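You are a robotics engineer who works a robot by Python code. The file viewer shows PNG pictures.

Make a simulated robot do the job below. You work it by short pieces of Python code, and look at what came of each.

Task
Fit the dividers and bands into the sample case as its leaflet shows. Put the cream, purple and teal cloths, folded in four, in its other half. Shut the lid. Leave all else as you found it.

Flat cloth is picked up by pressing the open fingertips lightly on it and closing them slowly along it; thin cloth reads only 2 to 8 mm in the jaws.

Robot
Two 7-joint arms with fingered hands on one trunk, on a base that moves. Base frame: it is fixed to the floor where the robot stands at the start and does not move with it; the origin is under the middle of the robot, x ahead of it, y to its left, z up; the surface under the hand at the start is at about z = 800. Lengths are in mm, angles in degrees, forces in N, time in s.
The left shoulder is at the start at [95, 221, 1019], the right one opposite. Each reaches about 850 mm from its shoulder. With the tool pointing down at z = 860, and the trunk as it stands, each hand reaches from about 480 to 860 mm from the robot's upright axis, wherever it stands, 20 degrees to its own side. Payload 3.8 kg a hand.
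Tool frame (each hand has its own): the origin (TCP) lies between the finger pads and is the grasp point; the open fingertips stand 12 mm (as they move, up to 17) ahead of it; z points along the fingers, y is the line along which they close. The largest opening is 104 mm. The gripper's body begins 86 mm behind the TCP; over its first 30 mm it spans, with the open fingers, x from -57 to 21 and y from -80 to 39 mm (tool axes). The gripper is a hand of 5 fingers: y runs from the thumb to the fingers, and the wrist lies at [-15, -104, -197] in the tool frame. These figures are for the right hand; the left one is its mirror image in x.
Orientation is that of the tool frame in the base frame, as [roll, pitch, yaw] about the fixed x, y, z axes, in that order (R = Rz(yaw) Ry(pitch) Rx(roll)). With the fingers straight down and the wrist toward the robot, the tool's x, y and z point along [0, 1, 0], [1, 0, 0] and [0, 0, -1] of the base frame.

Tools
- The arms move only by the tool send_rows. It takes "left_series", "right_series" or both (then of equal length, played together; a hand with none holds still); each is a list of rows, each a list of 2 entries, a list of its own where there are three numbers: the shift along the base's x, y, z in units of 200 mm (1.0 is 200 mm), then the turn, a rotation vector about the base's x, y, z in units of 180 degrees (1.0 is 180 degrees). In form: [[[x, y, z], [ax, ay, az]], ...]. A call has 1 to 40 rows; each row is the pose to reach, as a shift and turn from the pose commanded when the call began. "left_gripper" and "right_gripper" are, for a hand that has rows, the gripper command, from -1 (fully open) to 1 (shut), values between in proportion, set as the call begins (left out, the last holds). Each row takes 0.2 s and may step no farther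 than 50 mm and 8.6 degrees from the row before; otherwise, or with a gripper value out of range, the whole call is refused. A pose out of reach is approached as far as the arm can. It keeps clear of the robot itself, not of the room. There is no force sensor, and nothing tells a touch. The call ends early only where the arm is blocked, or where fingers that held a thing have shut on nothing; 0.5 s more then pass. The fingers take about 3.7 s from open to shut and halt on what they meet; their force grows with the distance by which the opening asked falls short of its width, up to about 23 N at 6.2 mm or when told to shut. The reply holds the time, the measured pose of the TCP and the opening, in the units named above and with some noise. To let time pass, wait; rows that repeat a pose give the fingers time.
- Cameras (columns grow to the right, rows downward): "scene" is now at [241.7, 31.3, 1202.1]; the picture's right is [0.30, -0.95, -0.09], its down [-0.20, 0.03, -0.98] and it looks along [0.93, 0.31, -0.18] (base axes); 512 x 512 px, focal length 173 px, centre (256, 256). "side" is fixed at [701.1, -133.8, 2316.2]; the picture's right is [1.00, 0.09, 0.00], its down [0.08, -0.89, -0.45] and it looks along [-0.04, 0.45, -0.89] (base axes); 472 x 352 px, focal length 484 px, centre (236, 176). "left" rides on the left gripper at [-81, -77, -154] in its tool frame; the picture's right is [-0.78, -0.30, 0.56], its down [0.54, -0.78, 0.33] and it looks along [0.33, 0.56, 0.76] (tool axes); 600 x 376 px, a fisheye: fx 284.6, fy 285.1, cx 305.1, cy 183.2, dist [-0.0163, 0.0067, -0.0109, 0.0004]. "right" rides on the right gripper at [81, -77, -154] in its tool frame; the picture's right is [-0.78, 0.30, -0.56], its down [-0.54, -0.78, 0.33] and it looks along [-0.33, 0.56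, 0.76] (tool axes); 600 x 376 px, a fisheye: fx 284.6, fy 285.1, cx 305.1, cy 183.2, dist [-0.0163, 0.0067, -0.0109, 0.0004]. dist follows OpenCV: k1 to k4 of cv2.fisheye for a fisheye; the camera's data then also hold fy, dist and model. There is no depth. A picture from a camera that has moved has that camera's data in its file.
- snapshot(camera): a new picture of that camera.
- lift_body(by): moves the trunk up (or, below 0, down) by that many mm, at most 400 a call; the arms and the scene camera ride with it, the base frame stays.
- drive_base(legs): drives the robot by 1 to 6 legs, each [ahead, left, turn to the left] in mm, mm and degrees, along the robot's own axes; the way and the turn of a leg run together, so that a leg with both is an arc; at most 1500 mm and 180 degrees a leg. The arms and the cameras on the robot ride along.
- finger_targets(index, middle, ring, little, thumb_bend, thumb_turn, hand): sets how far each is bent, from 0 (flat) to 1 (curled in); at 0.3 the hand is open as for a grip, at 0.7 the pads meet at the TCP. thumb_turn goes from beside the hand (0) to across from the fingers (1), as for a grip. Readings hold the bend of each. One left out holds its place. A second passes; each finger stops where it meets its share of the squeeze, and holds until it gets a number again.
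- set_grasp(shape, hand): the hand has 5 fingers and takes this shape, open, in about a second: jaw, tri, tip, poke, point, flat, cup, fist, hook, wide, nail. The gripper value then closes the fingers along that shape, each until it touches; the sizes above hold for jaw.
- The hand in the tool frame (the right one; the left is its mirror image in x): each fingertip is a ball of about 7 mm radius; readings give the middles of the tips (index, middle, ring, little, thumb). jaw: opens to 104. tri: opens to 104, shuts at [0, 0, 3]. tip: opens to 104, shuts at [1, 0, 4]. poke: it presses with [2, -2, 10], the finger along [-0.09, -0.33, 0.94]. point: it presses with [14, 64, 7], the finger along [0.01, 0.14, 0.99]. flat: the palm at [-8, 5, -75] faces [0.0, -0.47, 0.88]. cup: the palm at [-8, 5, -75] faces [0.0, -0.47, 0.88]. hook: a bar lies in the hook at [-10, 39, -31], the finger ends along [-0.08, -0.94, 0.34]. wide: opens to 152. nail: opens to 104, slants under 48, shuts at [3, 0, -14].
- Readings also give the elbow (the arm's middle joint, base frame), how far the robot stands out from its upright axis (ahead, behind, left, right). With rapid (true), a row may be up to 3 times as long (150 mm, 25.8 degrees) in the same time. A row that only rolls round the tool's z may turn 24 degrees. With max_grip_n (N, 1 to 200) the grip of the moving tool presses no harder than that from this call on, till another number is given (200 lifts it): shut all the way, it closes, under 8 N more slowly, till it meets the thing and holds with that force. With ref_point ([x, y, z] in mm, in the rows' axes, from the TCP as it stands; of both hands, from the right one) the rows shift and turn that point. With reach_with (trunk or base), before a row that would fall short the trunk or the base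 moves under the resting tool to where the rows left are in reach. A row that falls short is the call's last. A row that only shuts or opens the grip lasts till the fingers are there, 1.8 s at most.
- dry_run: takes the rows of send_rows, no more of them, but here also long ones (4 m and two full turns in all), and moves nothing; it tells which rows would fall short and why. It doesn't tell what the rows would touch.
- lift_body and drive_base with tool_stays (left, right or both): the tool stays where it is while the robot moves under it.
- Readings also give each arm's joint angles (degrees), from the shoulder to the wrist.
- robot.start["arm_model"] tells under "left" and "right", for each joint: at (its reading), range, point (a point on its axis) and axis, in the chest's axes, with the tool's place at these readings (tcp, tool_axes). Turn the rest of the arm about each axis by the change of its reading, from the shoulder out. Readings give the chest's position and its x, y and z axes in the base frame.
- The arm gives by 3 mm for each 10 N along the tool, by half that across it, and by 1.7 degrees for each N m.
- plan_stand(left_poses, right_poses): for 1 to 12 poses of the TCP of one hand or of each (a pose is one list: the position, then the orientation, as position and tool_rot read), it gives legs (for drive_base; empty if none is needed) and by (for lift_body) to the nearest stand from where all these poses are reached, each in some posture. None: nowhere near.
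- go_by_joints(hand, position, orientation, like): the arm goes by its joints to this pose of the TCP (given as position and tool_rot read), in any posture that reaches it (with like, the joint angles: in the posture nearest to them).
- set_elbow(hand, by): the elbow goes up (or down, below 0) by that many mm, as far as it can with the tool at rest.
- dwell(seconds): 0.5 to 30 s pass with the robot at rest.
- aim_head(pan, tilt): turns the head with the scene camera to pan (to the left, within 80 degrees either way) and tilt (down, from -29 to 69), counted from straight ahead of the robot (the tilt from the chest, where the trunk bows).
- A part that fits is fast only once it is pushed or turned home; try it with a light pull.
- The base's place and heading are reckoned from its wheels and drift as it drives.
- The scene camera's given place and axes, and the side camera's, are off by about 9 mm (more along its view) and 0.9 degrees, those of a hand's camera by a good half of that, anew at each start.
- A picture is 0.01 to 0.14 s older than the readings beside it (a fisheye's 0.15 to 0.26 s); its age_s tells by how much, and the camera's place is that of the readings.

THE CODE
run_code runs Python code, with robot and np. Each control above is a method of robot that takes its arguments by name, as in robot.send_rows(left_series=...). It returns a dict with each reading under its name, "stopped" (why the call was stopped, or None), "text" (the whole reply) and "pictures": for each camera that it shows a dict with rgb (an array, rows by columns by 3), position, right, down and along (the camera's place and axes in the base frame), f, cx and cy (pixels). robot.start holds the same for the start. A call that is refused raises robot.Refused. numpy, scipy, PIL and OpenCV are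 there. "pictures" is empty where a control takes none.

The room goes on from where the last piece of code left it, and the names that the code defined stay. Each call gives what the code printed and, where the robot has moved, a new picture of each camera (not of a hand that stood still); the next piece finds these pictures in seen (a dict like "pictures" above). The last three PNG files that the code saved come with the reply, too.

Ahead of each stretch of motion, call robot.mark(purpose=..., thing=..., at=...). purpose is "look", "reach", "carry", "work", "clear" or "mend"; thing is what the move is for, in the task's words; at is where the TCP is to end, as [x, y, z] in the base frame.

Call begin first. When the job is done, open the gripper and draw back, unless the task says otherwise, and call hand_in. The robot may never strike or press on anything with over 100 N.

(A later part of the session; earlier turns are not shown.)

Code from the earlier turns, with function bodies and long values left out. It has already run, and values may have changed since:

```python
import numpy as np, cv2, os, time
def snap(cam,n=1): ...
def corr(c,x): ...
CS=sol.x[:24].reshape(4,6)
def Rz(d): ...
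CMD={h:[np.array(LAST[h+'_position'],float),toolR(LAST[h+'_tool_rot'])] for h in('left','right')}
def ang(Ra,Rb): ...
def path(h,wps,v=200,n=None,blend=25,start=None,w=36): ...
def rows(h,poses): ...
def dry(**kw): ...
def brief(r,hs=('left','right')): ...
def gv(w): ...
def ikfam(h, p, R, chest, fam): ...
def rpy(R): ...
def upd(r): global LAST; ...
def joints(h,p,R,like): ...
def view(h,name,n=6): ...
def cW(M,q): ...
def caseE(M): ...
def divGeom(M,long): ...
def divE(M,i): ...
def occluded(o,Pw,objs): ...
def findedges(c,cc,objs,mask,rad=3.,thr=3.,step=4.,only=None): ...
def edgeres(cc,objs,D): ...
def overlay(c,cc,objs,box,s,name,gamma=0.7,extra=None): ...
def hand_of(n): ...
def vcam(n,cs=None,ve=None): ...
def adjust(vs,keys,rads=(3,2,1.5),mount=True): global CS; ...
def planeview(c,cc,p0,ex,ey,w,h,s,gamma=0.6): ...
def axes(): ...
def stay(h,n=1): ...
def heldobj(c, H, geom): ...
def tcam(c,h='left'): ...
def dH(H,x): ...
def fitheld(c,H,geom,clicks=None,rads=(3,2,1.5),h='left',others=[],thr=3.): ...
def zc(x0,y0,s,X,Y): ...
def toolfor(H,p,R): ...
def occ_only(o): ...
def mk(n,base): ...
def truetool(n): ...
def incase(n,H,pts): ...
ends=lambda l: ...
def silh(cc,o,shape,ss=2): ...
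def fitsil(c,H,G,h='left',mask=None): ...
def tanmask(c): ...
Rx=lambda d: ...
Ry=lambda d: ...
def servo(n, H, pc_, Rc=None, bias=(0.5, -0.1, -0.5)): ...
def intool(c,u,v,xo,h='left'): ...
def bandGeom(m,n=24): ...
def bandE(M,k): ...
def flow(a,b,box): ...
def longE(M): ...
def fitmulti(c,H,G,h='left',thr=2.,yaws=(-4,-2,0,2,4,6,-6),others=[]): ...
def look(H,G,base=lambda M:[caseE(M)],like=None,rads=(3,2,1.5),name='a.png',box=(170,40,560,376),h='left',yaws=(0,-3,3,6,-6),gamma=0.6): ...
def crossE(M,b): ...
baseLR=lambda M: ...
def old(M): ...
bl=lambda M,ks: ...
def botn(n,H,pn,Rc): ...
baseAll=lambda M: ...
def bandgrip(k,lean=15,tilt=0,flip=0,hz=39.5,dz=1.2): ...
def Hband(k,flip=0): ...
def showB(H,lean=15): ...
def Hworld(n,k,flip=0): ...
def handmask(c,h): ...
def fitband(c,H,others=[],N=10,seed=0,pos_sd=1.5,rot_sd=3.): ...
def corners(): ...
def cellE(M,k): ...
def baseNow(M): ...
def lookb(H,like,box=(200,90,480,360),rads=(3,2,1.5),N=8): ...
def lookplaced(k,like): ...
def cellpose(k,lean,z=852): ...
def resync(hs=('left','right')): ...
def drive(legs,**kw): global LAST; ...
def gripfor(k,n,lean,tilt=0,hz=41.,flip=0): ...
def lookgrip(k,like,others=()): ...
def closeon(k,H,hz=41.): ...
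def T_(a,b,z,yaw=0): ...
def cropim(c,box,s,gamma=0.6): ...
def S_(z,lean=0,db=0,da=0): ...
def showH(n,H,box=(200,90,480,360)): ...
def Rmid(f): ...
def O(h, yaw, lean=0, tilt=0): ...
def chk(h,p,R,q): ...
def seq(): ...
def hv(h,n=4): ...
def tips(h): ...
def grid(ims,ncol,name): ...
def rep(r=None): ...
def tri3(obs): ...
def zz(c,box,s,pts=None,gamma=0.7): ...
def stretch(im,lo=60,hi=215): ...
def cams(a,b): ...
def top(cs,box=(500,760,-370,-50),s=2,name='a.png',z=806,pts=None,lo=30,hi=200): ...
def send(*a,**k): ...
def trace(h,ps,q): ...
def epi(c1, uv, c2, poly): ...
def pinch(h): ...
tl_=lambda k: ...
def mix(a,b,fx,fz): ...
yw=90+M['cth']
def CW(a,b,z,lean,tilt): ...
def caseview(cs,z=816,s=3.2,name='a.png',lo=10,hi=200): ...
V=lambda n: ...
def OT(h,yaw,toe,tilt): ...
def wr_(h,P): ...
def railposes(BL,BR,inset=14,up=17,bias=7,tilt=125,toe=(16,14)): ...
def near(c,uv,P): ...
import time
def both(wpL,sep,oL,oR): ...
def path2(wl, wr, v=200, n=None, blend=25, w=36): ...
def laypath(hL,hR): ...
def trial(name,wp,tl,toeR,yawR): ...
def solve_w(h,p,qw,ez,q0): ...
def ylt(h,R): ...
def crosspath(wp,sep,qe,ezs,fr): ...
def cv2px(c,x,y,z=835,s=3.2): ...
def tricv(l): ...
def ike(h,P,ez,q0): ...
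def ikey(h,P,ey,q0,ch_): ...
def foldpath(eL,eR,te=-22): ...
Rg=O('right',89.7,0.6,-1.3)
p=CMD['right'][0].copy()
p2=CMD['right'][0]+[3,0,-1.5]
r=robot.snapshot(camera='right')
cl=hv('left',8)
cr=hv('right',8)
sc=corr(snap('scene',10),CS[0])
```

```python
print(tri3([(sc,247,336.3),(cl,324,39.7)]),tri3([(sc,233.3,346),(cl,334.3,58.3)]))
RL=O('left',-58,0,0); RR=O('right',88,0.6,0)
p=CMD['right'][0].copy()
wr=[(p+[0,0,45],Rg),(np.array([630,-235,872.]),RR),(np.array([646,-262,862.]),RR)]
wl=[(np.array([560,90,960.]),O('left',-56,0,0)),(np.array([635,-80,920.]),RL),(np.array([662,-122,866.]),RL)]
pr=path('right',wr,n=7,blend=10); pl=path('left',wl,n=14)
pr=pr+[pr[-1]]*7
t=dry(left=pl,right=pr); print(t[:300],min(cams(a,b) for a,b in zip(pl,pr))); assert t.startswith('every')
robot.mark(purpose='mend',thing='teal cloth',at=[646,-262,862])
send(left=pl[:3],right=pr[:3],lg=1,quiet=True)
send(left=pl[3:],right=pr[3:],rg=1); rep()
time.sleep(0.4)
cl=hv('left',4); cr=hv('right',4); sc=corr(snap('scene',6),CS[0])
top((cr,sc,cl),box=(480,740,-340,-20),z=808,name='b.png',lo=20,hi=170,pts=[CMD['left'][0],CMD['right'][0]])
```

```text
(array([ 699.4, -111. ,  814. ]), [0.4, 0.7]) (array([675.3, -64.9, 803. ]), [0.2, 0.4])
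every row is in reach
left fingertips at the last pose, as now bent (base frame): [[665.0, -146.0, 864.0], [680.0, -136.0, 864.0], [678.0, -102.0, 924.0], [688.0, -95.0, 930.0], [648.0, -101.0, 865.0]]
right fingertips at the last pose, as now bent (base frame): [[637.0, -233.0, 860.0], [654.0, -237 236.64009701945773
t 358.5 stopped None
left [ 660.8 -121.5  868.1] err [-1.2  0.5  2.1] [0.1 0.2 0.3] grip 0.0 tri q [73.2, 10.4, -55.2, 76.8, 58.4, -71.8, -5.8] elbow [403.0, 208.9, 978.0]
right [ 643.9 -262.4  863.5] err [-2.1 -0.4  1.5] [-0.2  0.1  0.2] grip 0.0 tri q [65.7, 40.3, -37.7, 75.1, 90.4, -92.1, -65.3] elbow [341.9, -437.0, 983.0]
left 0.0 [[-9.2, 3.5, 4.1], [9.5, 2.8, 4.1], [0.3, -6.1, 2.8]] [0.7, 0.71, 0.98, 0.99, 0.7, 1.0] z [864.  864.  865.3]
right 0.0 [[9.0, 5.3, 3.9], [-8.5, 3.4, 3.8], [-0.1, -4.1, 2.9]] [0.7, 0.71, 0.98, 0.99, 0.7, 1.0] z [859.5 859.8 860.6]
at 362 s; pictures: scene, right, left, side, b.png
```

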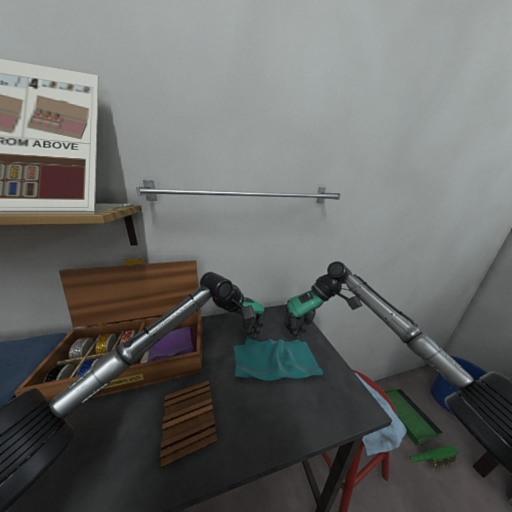

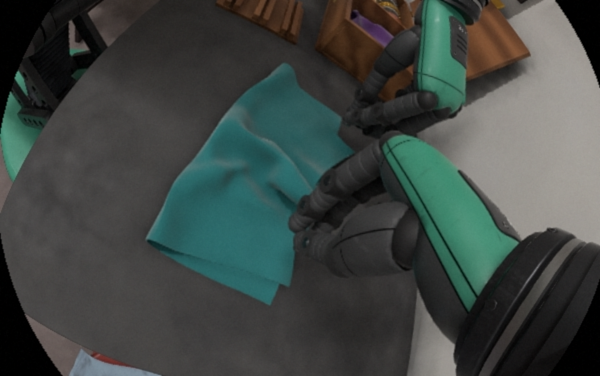

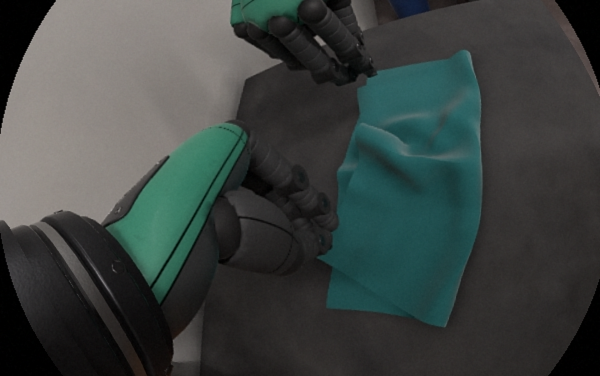

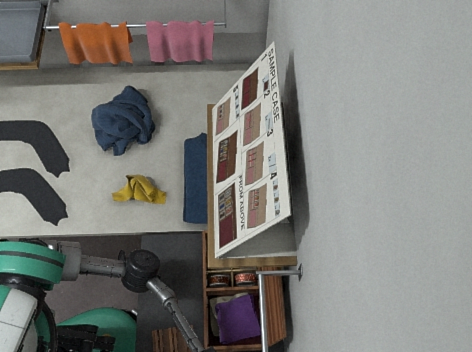

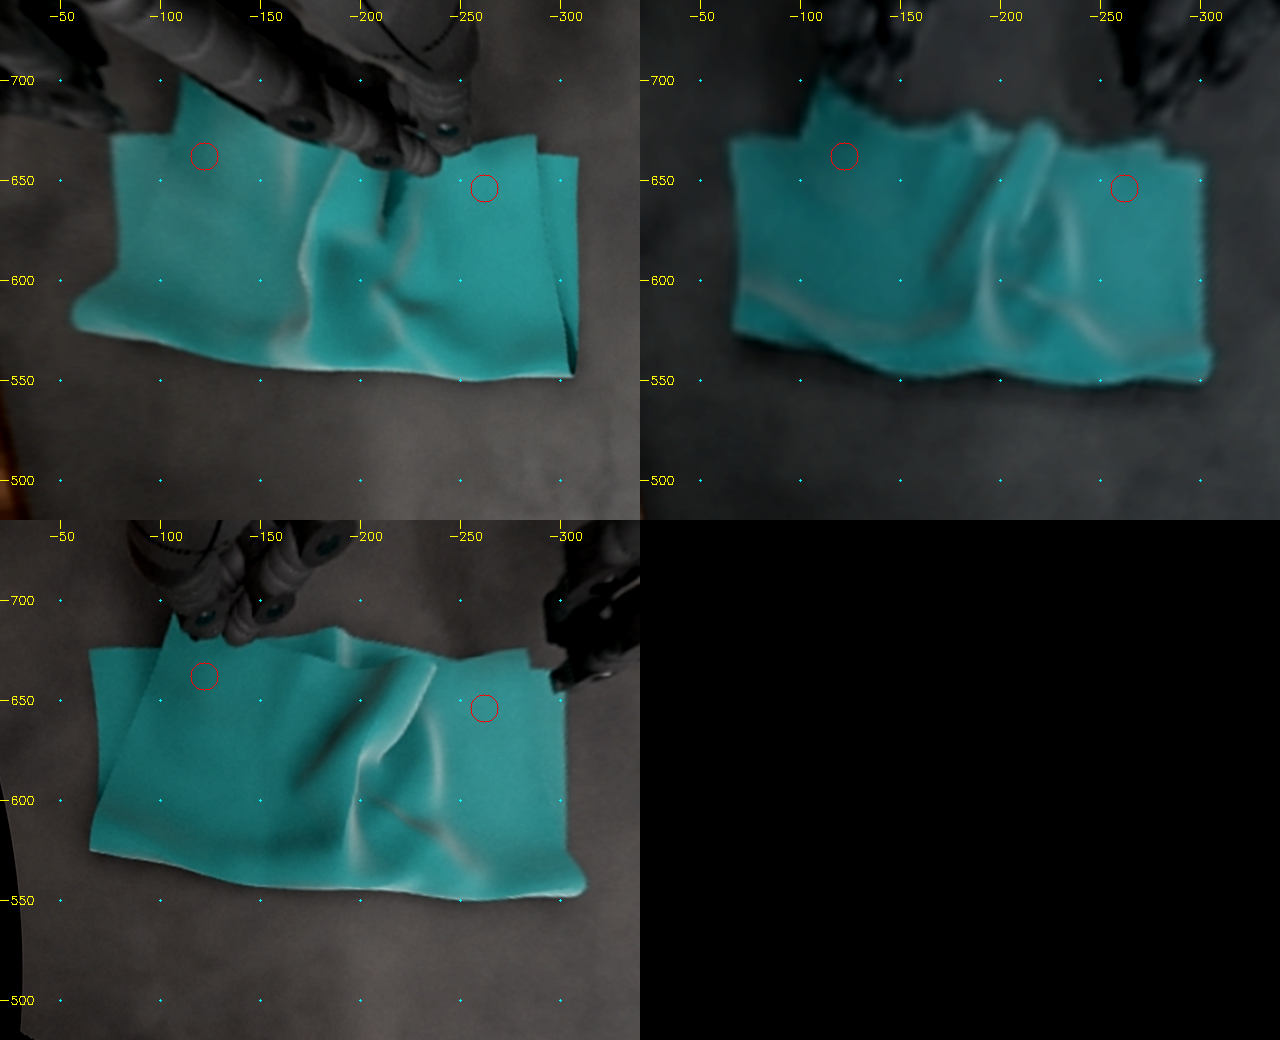

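```python
cL=np.array([665,-122,0.]); cR=np.array([650,-264.5,0.])
zl=[852,838,827,821,817.5,815,813.5]; zr=[848,835,824,818,814.5,812,810.5]
send(left=[(cL+[0,0,z],RL) for z in zl],right=[(cR+[0,0,z],RR) for z in zr]); rep()
```

```text
t 364.7 stopped None
left [ 663.8 -122.2  818.6] err [-1.2 -0.2  5.1] [-0.  -0.   0.3] grip 0.0 tri q [69.1, 10.0, -56.7, 73.8, 56.4, -66.5, -8.5] elbow [394.1, 205.9, 959.0]
right [ 648.5 -264.4  813.2] err [-1.5  0.1  2.7] [-0.2 -0.1  0.3] grip 0.0 tri q [62.2, 38.7, -38.5, 71.2, 88.4, -88.2, -70.6] elbow [338.0, -431.0, 967.8]
left 0.0 [[-7.4, 0.2, 4.1], [9.7, -1.4, 3.5], [-0.5, -4.6, 2.3]] [0.71, 0.72, 1.0, 1.0, 0.7, 1.0] z [814.5 815.1 816.3]
right 0.0 [[8.3, 4.9, 2.7], [-8.9, 0.6, 3.0], [2.1, -1.1, 1.4]] [0.71, 0.72, 1.0, 1.0, 0.7, 1.0] z [810.4 810.3 811.8]
at 365 s; pictures: scene, right, left, side
```

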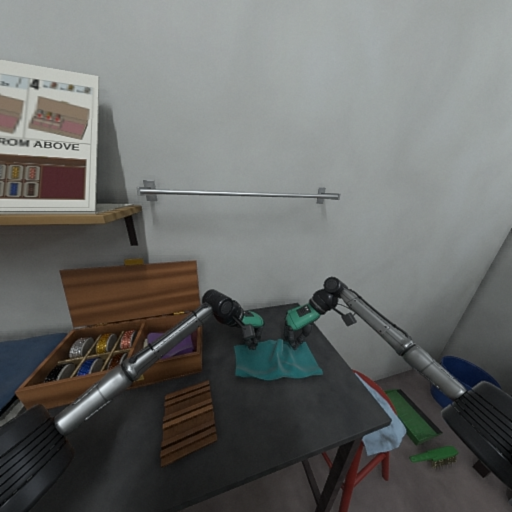

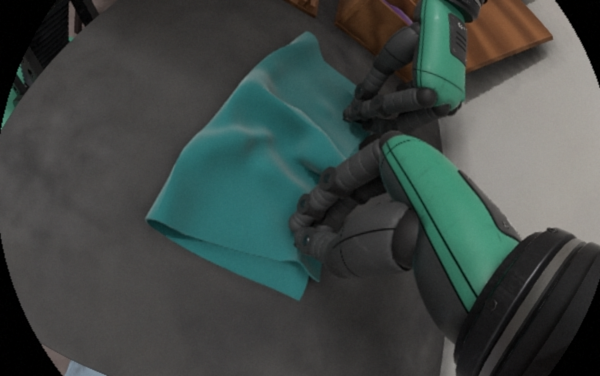

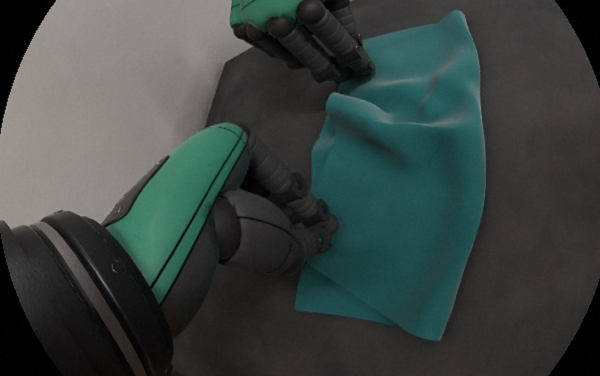

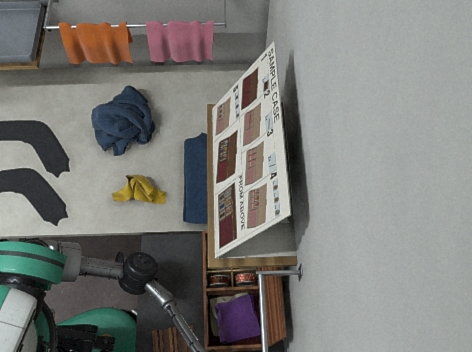

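```python
eL=np.array([643,-85,0.]); eR=np.array([641.5,-283,0.])
fr=[0.04,0.16,0.33,0.5,0.67,0.84,0.96,1]
send(left=[(cL+(eL-cL)*f+[0,0,814.8],RL) for f in fr],right=[(cR+(eR-cR)*f+[0,0,810.2],RR) for f in fr]); rep()
time.sleep(0.4)
cl=hv('left',4); cr=hv('right',4); sc=corr(snap('scene',6),CS[0])
top((cr,sc,cl),box=(480,740,-340,-20),z=808,name='b.png',lo=20,hi=170)
```

```text
t 367.1 stopped None
left [641.7 -84.1 818.3] err [-1.3  0.9  3.5] [0.  0.  0.4] grip 0.0 tri q [65.9, 18.5, -56.2, 85.0, 57.7, -67.8, -6.3] elbow [379.9, 248.8, 950.1]
right [ 640.  -283.2  813.7] err [-1.5 -0.2  3.5] [-0.1 -0.1  0.2] grip 0.0 tri q [60.5, 41.3, -37.1, 72.6, 89.7, -88.8, -71.7] elbow [328.0, -442.0, 968.0]
left 0.0 [[-8.6, 1.3, 4.3], [8.7, -2.1, 3.7], [-0.4, -3.4, 2.1]] [0.7, 0.72, 1.0, 1.0, 0.7, 1.0] z [814.  814.6 816.2]
right 0.0 [[9.5, 4.7, 4.1], [-8.9, 0.6, 3.0], [2.1, -1.1, 1.4]] [0.7, 0.72, 1.0, 1.0, 0.7, 1.0] z [809.5 810.8 812.3]
at 367 s; pictures: scene, right, left, side, b.png
```

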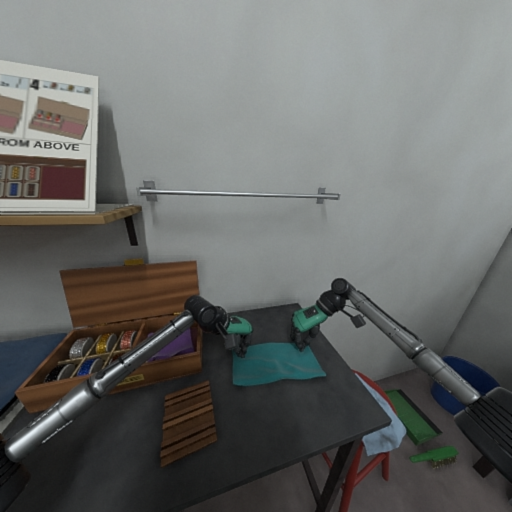

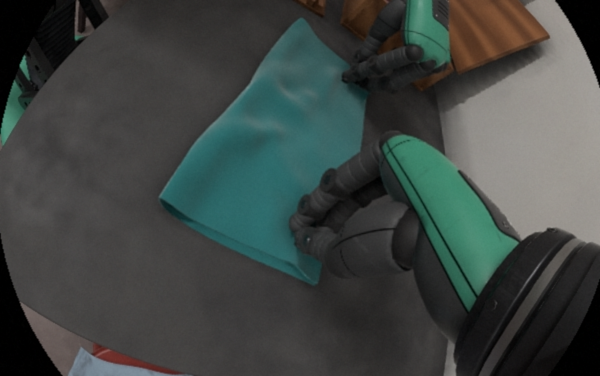

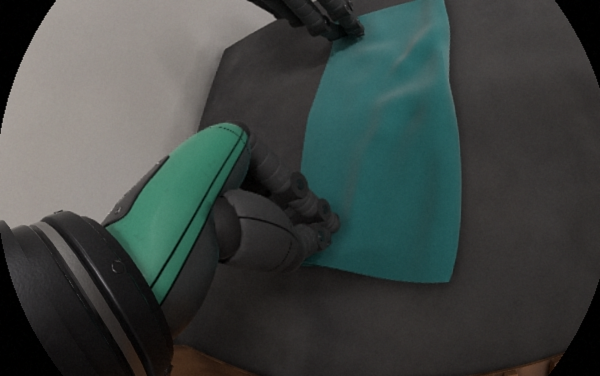

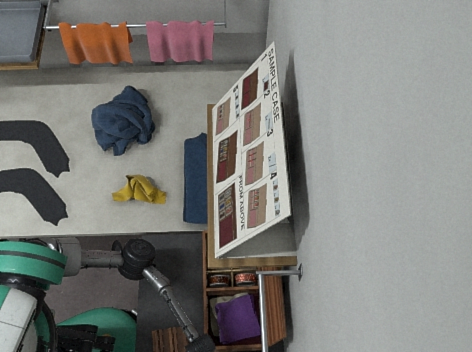

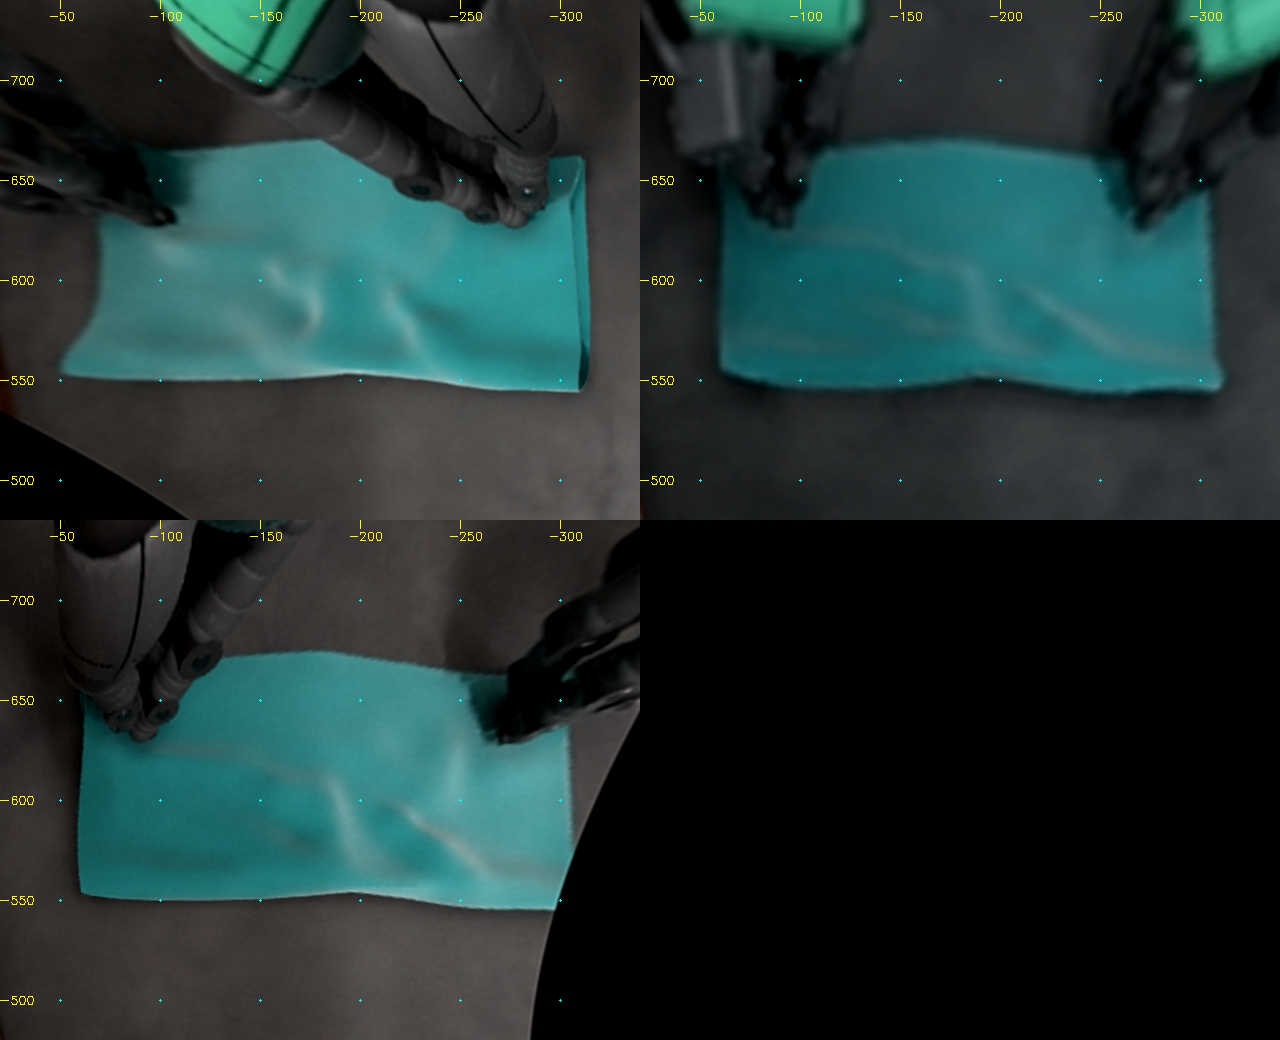

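```python
cx_,cy_=608.5,-185.0; Rg=O('right',88.5,0.6,-0.5)
a=CMD['left'][0].copy(); b=CMD['right'][0].copy()
robot.mark(purpose='reach',thing='teal cloth',at=[cx_,cy_,810])
send(left=[(a+[0,0,h],RL) for h in(6,18)],right=[(b+[0,0,h],RR) for h in(6,18)],quiet=True)
pl=path('left',[(a+[-8,8,45],RL),(np.array([590,-25,900.]),RL)],n=8,blend=10)
pr=path('right',[(b+[-5,14,45],RR),(np.array([cx_,cy_-8,856]),Rg),(np.array([cx_,cy_,838]),Rg),(np.array([cx_,cy_,821]),Rg)],n=9,blend=10)+[(np.array([cx_,cy_,z]),Rg) for z in(815.5,812,810)]
pl+=[pl[-1]]*4
t=dry(left=pl,right=pr); assert t.startswith('every'),t
send(left=pl,right=pr,rg=gv(42)); rep()
send(right=stay('right',2),rg=1,max_grip_n=16); rep()
time.sleep(0.5)
cl=hv('left',4); cr=hv('right',4); sc=corr(snap('scene',6),CS[0])
top((cr,sc,cl),box=(480,740,-340,-20),z=808,name='b.png',lo=20,hi=170)
```

```text
t 371.1 stopped None
left [588.8 -24.4 902.6] err [-1.2  0.6  2.6] [0.1 0.1 0.3] grip 0.0 tri q [66.3, 31.0, -48.7, 105.7, 64.5, -79.3, 0.1] elbow [364.2, 311.1, 967.1]
right [ 607.3 -185.   813.2] err [-1.2  0.   3.2] [-0.  -0.1  0.2] grip 42.4 tri q [57.3, 38.4, -41.0, 87.7, 85.6, -83.3, -56.9] elbow [326.0, -429.1, 950.0]
left 0.0 [[-8.8, 1.0, 4.0], [8.6, 1.4, 4.7], [-0.2, -6.3, 1.0]] [0.7, 0.71, 0.99, 1.0, 0.68, 1.0] z [898.6 897.9 901.6]
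right 42.4 [[8.6, 28.5, 4.2], [-9.6, 28.2, 3.5], [0.2, -29.0, 2.9]] [0.54, 0.54, 0.95, 0.96, 0.54, 1.0] z [808.6 809.6 810.6]
t 373.9 stopped None
right [ 607.1 -185.4  813.7] err [-1.4 -0.4  3.7] [-0.  -0.2  0.1] grip 0.0 tri q [57.3, 38.5, -40.9, 87.7, 85.6, -83.3, -56.9] elbow [326.0, -429.1, 950.0]
left 0.0 [[-8.8, 1.0, 4.0], [8.6, 1.4, 4.7], [-0.2, -6.3, 1.0]] [0.7, 0.71, 0.99, 1.0, 0.68, 1.0] z [898.6 897.9 901.6]
right 0.0 [[10.4, -0.4, 2.4], [-7.4, 3.3, 4.5], [-2.2, -9.4, 3.5]] [0.71, 0.71, 1.0, 1.0, 0.7, 1.0] z [811.2 809.3 810.3]
at 374 s; pictures: scene, right, left, side, b.png
```

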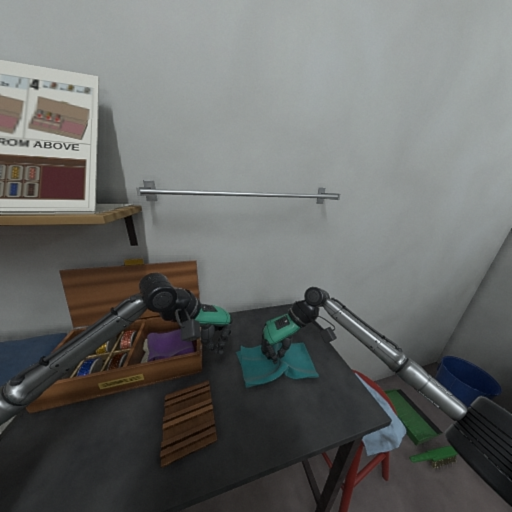

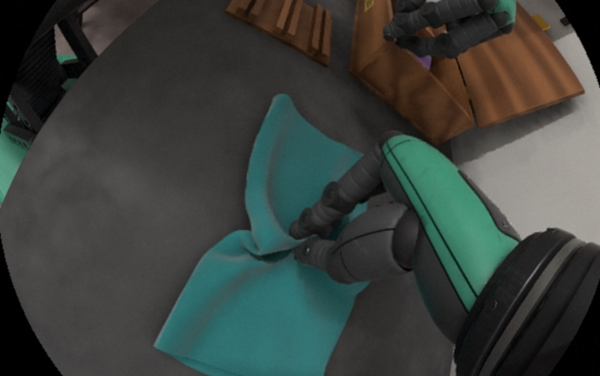

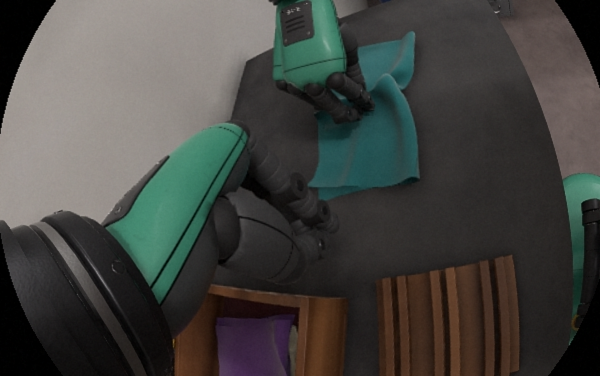

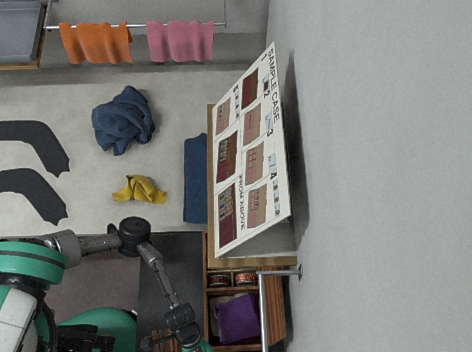

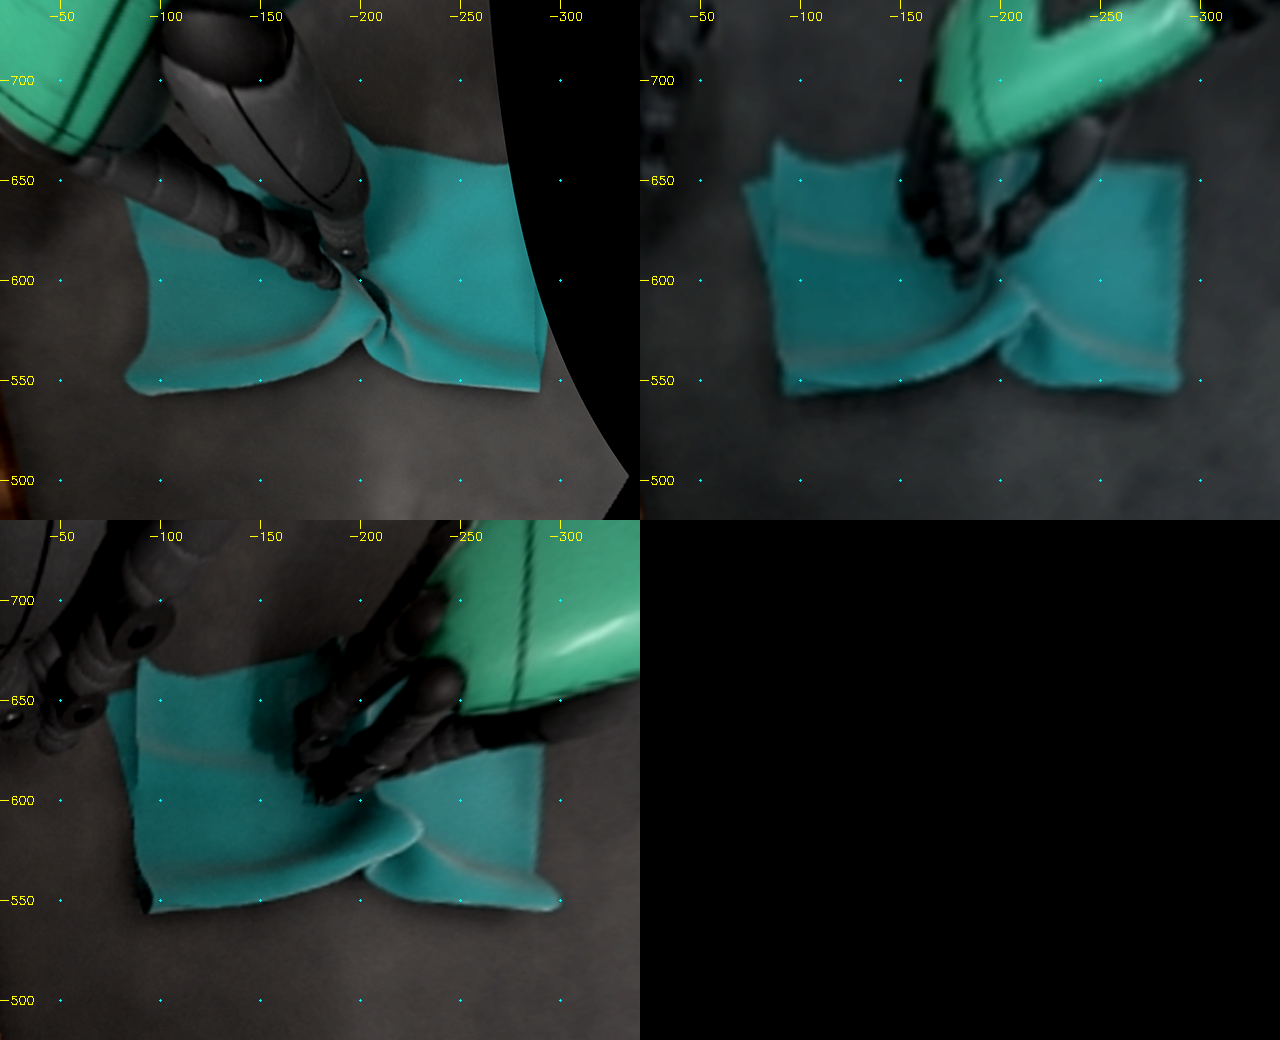

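```python
p=CMD['right'][0].copy()
robot.mark(purpose='work',thing='teal cloth',at=[float(p[0]),float(p[1]),float(p[2]+42)])
send(right=[(p+[0,0,h],Rg) for h in(8,18,30,42)]); rep()
time.sleep(0.5)
cl=hv('left',4); cr=hv('right',4); sc=corr(snap('scene',6),CS[0])
top((cr,sc,cl),box=(480,740,-340,-20),z=808,name='b.png',lo=20,hi=170)
```

```text
t 375.5 stopped None
right [ 606.9 -185.1  854. ] err [-1.6 -0.1  2. ] [-0.  -0.1  0.1] grip 0.0 tri q [60.6, 38.7, -39.5, 89.5, 87.1, -87.0, -53.4] elbow [333.9, -430.0, 962.0]
left 0.0 [[-8.8, 1.0, 4.0], [8.6, 1.4, 4.7], [-0.2, -6.3, 1.0]] [0.7, 0.71, 0.99, 1.0, 0.68, 1.0] z [898.5 897.8 901.5]
right 0.0 [[5.2, -0.5, 2.4], [-8.3, 2.4, 4.4], [-4.8, -10.8, 4.1]] [0.71, 0.71, 1.0, 1.0, 0.7, 1.0] z [851.5 849.7 850.1]
at 376 s; pictures: scene, right, side, b.png
```

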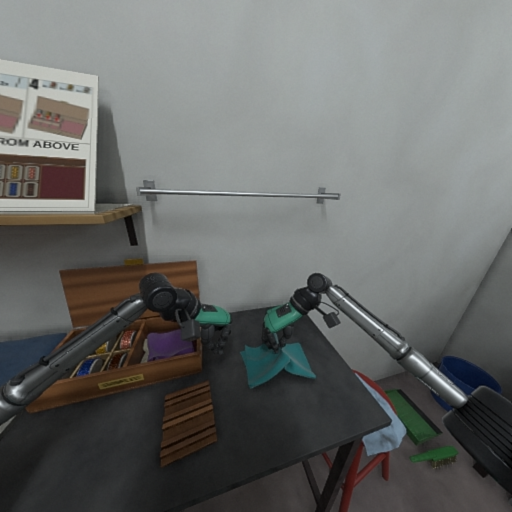

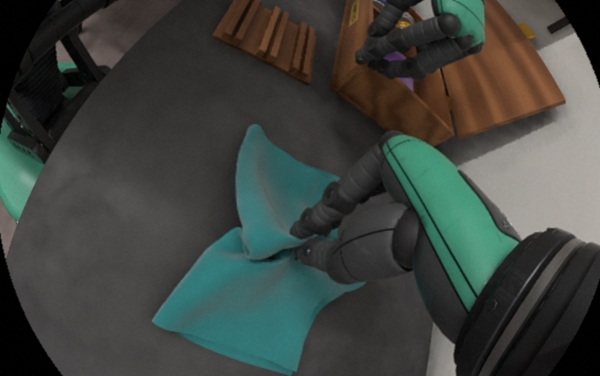

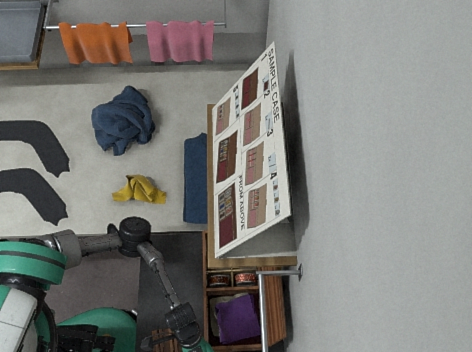

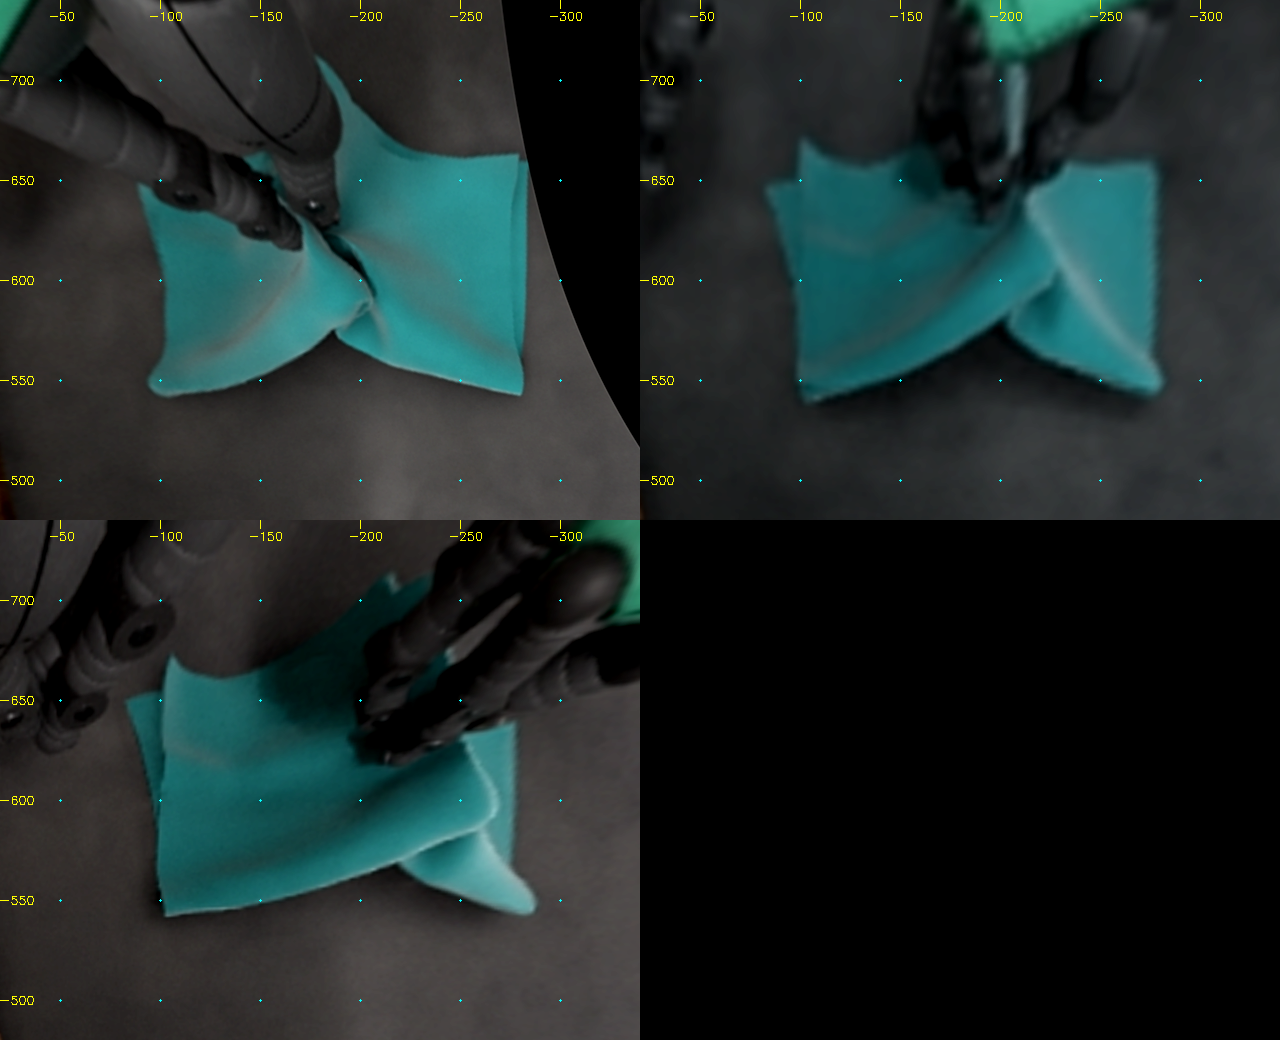

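```python
wr=[(np.array([608,-184,925.]),O('right',91,6,0)),(np.array([615,-155,978.]),O('right',yw,14,0))]
wl=[(np.array([565,50,950.]),O('left',-57,0,0)),(np.array([545,250,950.]),O('left',-55,0,0))]
pr=path('right',wr,n=9,blend=15); pl=path('left',wl,n=9); t=dry(left=pl,right=pr); print(len(pr),t[:40]); assert t.startswith('every')
robot.mark(purpose='carry',thing='teal cloth',at=[615,-155,978])
send(left=pl,right=pr,lg=gv(40)); rep()
time.sleep(0.8)
cl=hv('left'); cr=hv('right'); sc=corr(snap('scene',4),CS[0])
grid([zz(sc,(215,260,335,380),5),zz(cr,(170,150,380,340),3.2)],2,'a.png')
```

```text
9 every row is in reach
left fingertips at
t 377.8 stopped None
left [543.6 250.2 952.7] err [-1.4  0.2  2.7] [-0.1  0.1 -0.1] grip 42.0 tri q [43.5, 75.5, -17.3, 111.9, 101.1, -76.0, -27.1] elbow [206.0, 461.0, 1046.0]
right [ 613.2 -155.5  979.8] err [-1.8 -0.5  1.8] [-0.2 -0.   0.2] grip 0.0 tri q [72.4, 36.5, -37.1, 95.1, 89.7, -91.9, -54.9] elbow [363.9, -422.2, 1003.1]
left 42.0 [[-8.8, 27.0, 4.0], [8.5, 26.7, 3.9], [-0.5, -28.8, 2.2]] [0.55, 0.55, 0.95, 0.96, 0.53, 1.0] z [948.7 948.8 950.5]
right 0.0 [[5.2, -0.5, 2.4], [-7.9, 3.2, 4.4], [-4.8, -10.8, 4.1]] [0.71, 0.71, 1.0, 1.0, 0.7, 1.0] z [976.2 977.4 977. ]
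at 379 s; pictures: scene, right, left, side, a.png
```

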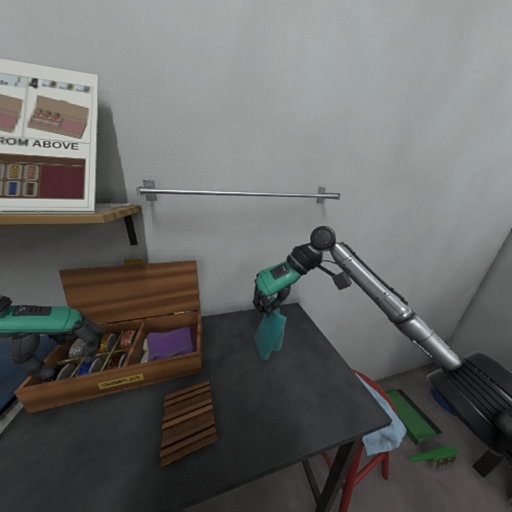

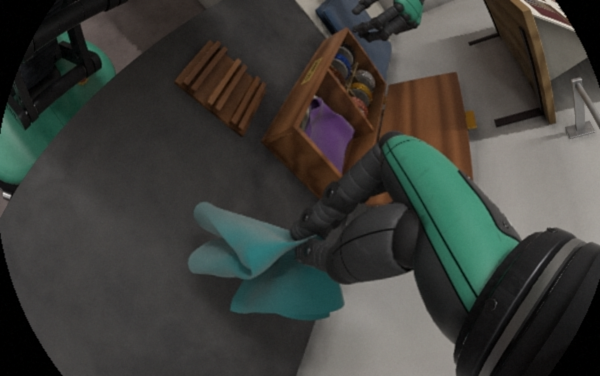

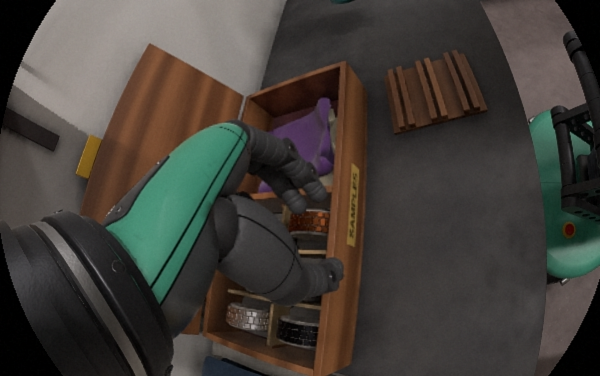

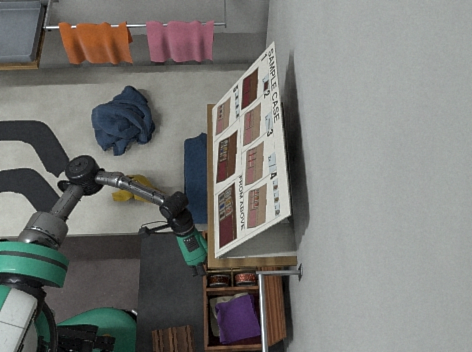

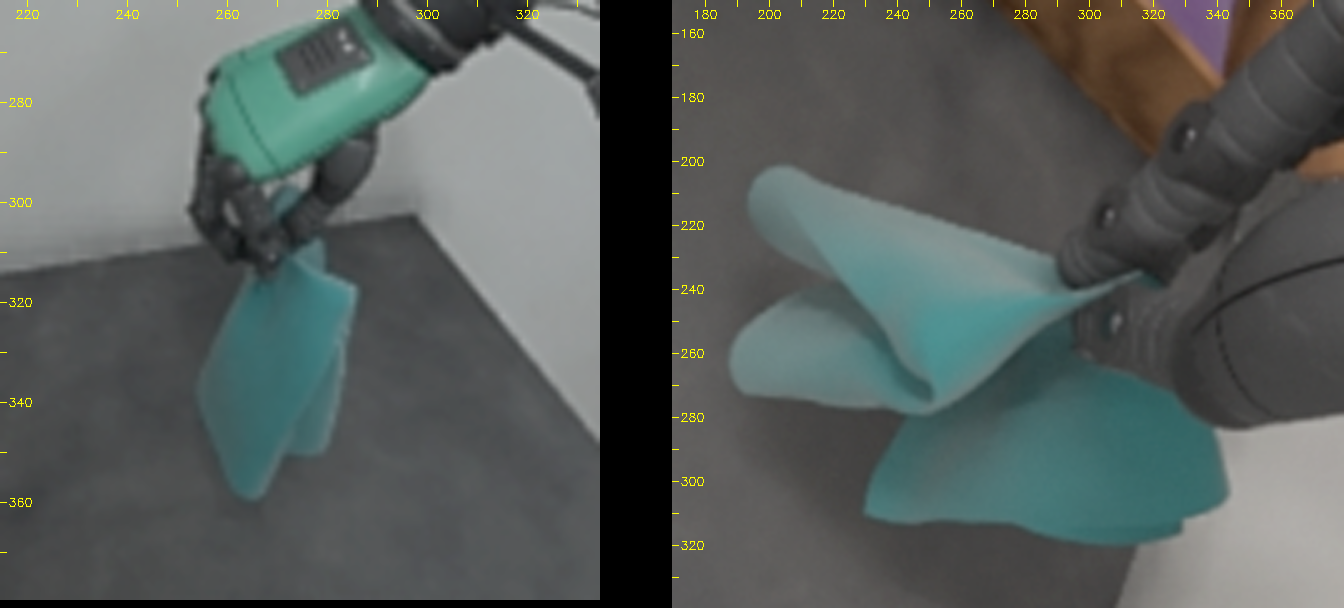

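```python
wr=[CW(-13,-290,950,14,0),CW(-12,-190,934,14,2),CW(-12,-140,912,14,6),CW(-12,-100,890,14,11),CW(-12,-68,872,14,15),CW(-11,-44,856,14,17)]
pr=path('right',wr,v=130,blend=15); t=dry(right=pr); print(len(pr),t[:40]); assert t.startswith('every')
robot.mark(purpose='carry',thing='teal cloth',at=[float(x) for x in wr[-1][0]])
send(right=pr); rep()
time.sleep(0.6)
cl=hv('left'); cr=hv('right'); sc=corr(snap('scene',4),CS[0]); sd=corr(snap('side',4),CS[3])
caseview((cl,cr,sc,sd),z=848)
```

```text
17 every row is in reach
right fingertips a
t 383.3 stopped None
right [654.9 168.6 857.6] err [-1.9 -0.7  1.6] [-0.3  0.1  0.1] grip 0.0 tri q [77.2, -5.6, -59.5, 49.0, 91.3, -57.3, -69.5] elbow [407.1, -208.2, 998.0]
left 41.9 [[-8.8, 27.0, 4.0], [8.5, 26.7, 3.9], [-0.5, -28.8, 2.2]] [0.55, 0.55, 0.95, 0.96, 0.53, 1.0] z [948.3 948.3 950.2]
right 0.0 [[5.2, -0.5, 2.4], [-7.9, 3.2, 4.4], [-4.8, -10.8, 4.1]] [0.71, 0.71, 1.0, 1.0, 0.7, 1.0] z [854.  856.3 851.9]
at 383 s; pictures: scene, right, side, a.png
```

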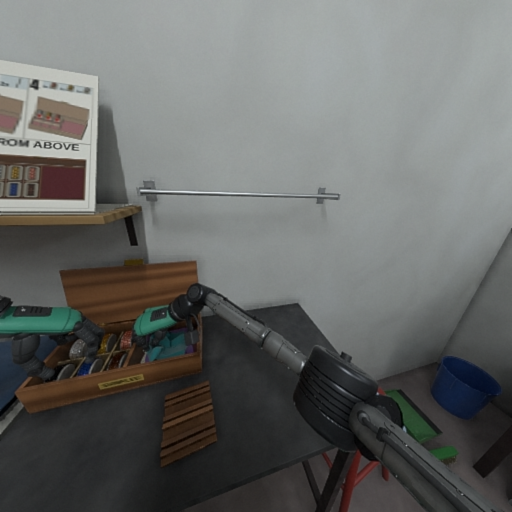

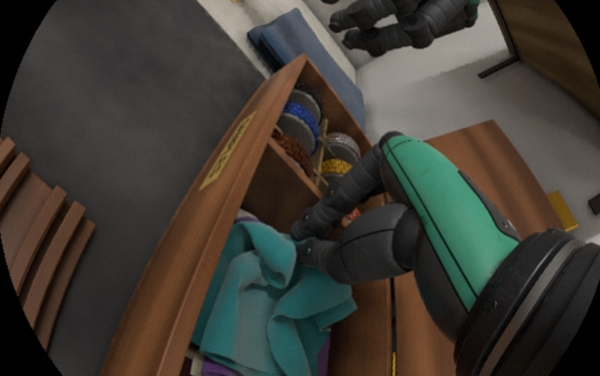

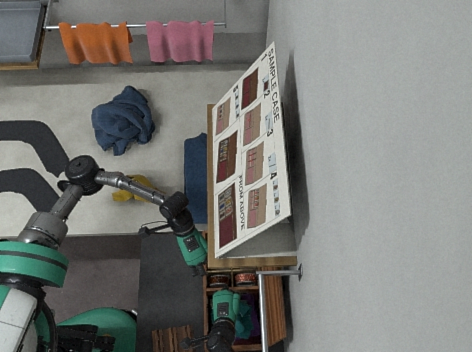

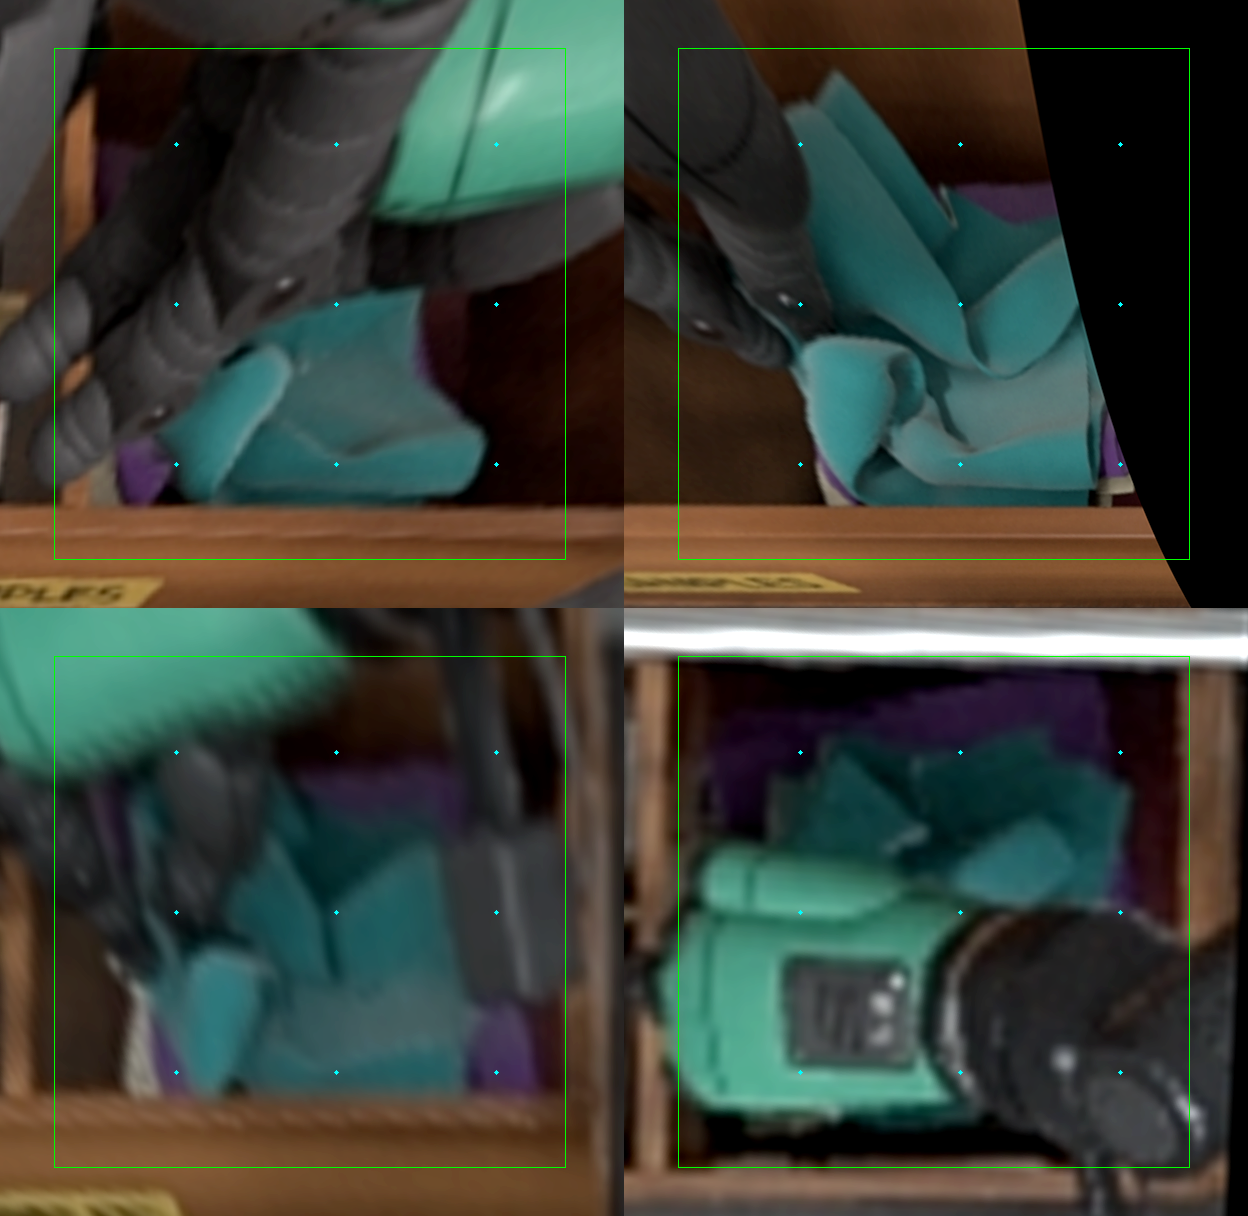

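```python
cl=hv('left',8); cr=hv('right',8); sc=corr(snap('scene',10),CS[0]); sd=corr(snap('side',10),CS[3])
grid([stretch(zz(cr,(180,200,370,376),4.5,gamma=0.8),10,170),stretch(zz(sc,(130,310,210,375),9,gamma=0.8),10,170),stretch(zz(cl,(255,70,350,195),6,gamma=0.8),10,170),stretch(zz(sd,(205,285,265,350),10,gamma=0.8),10,170)],2,'a.png')
```

```text
at 383 s; pictures: a.png
```

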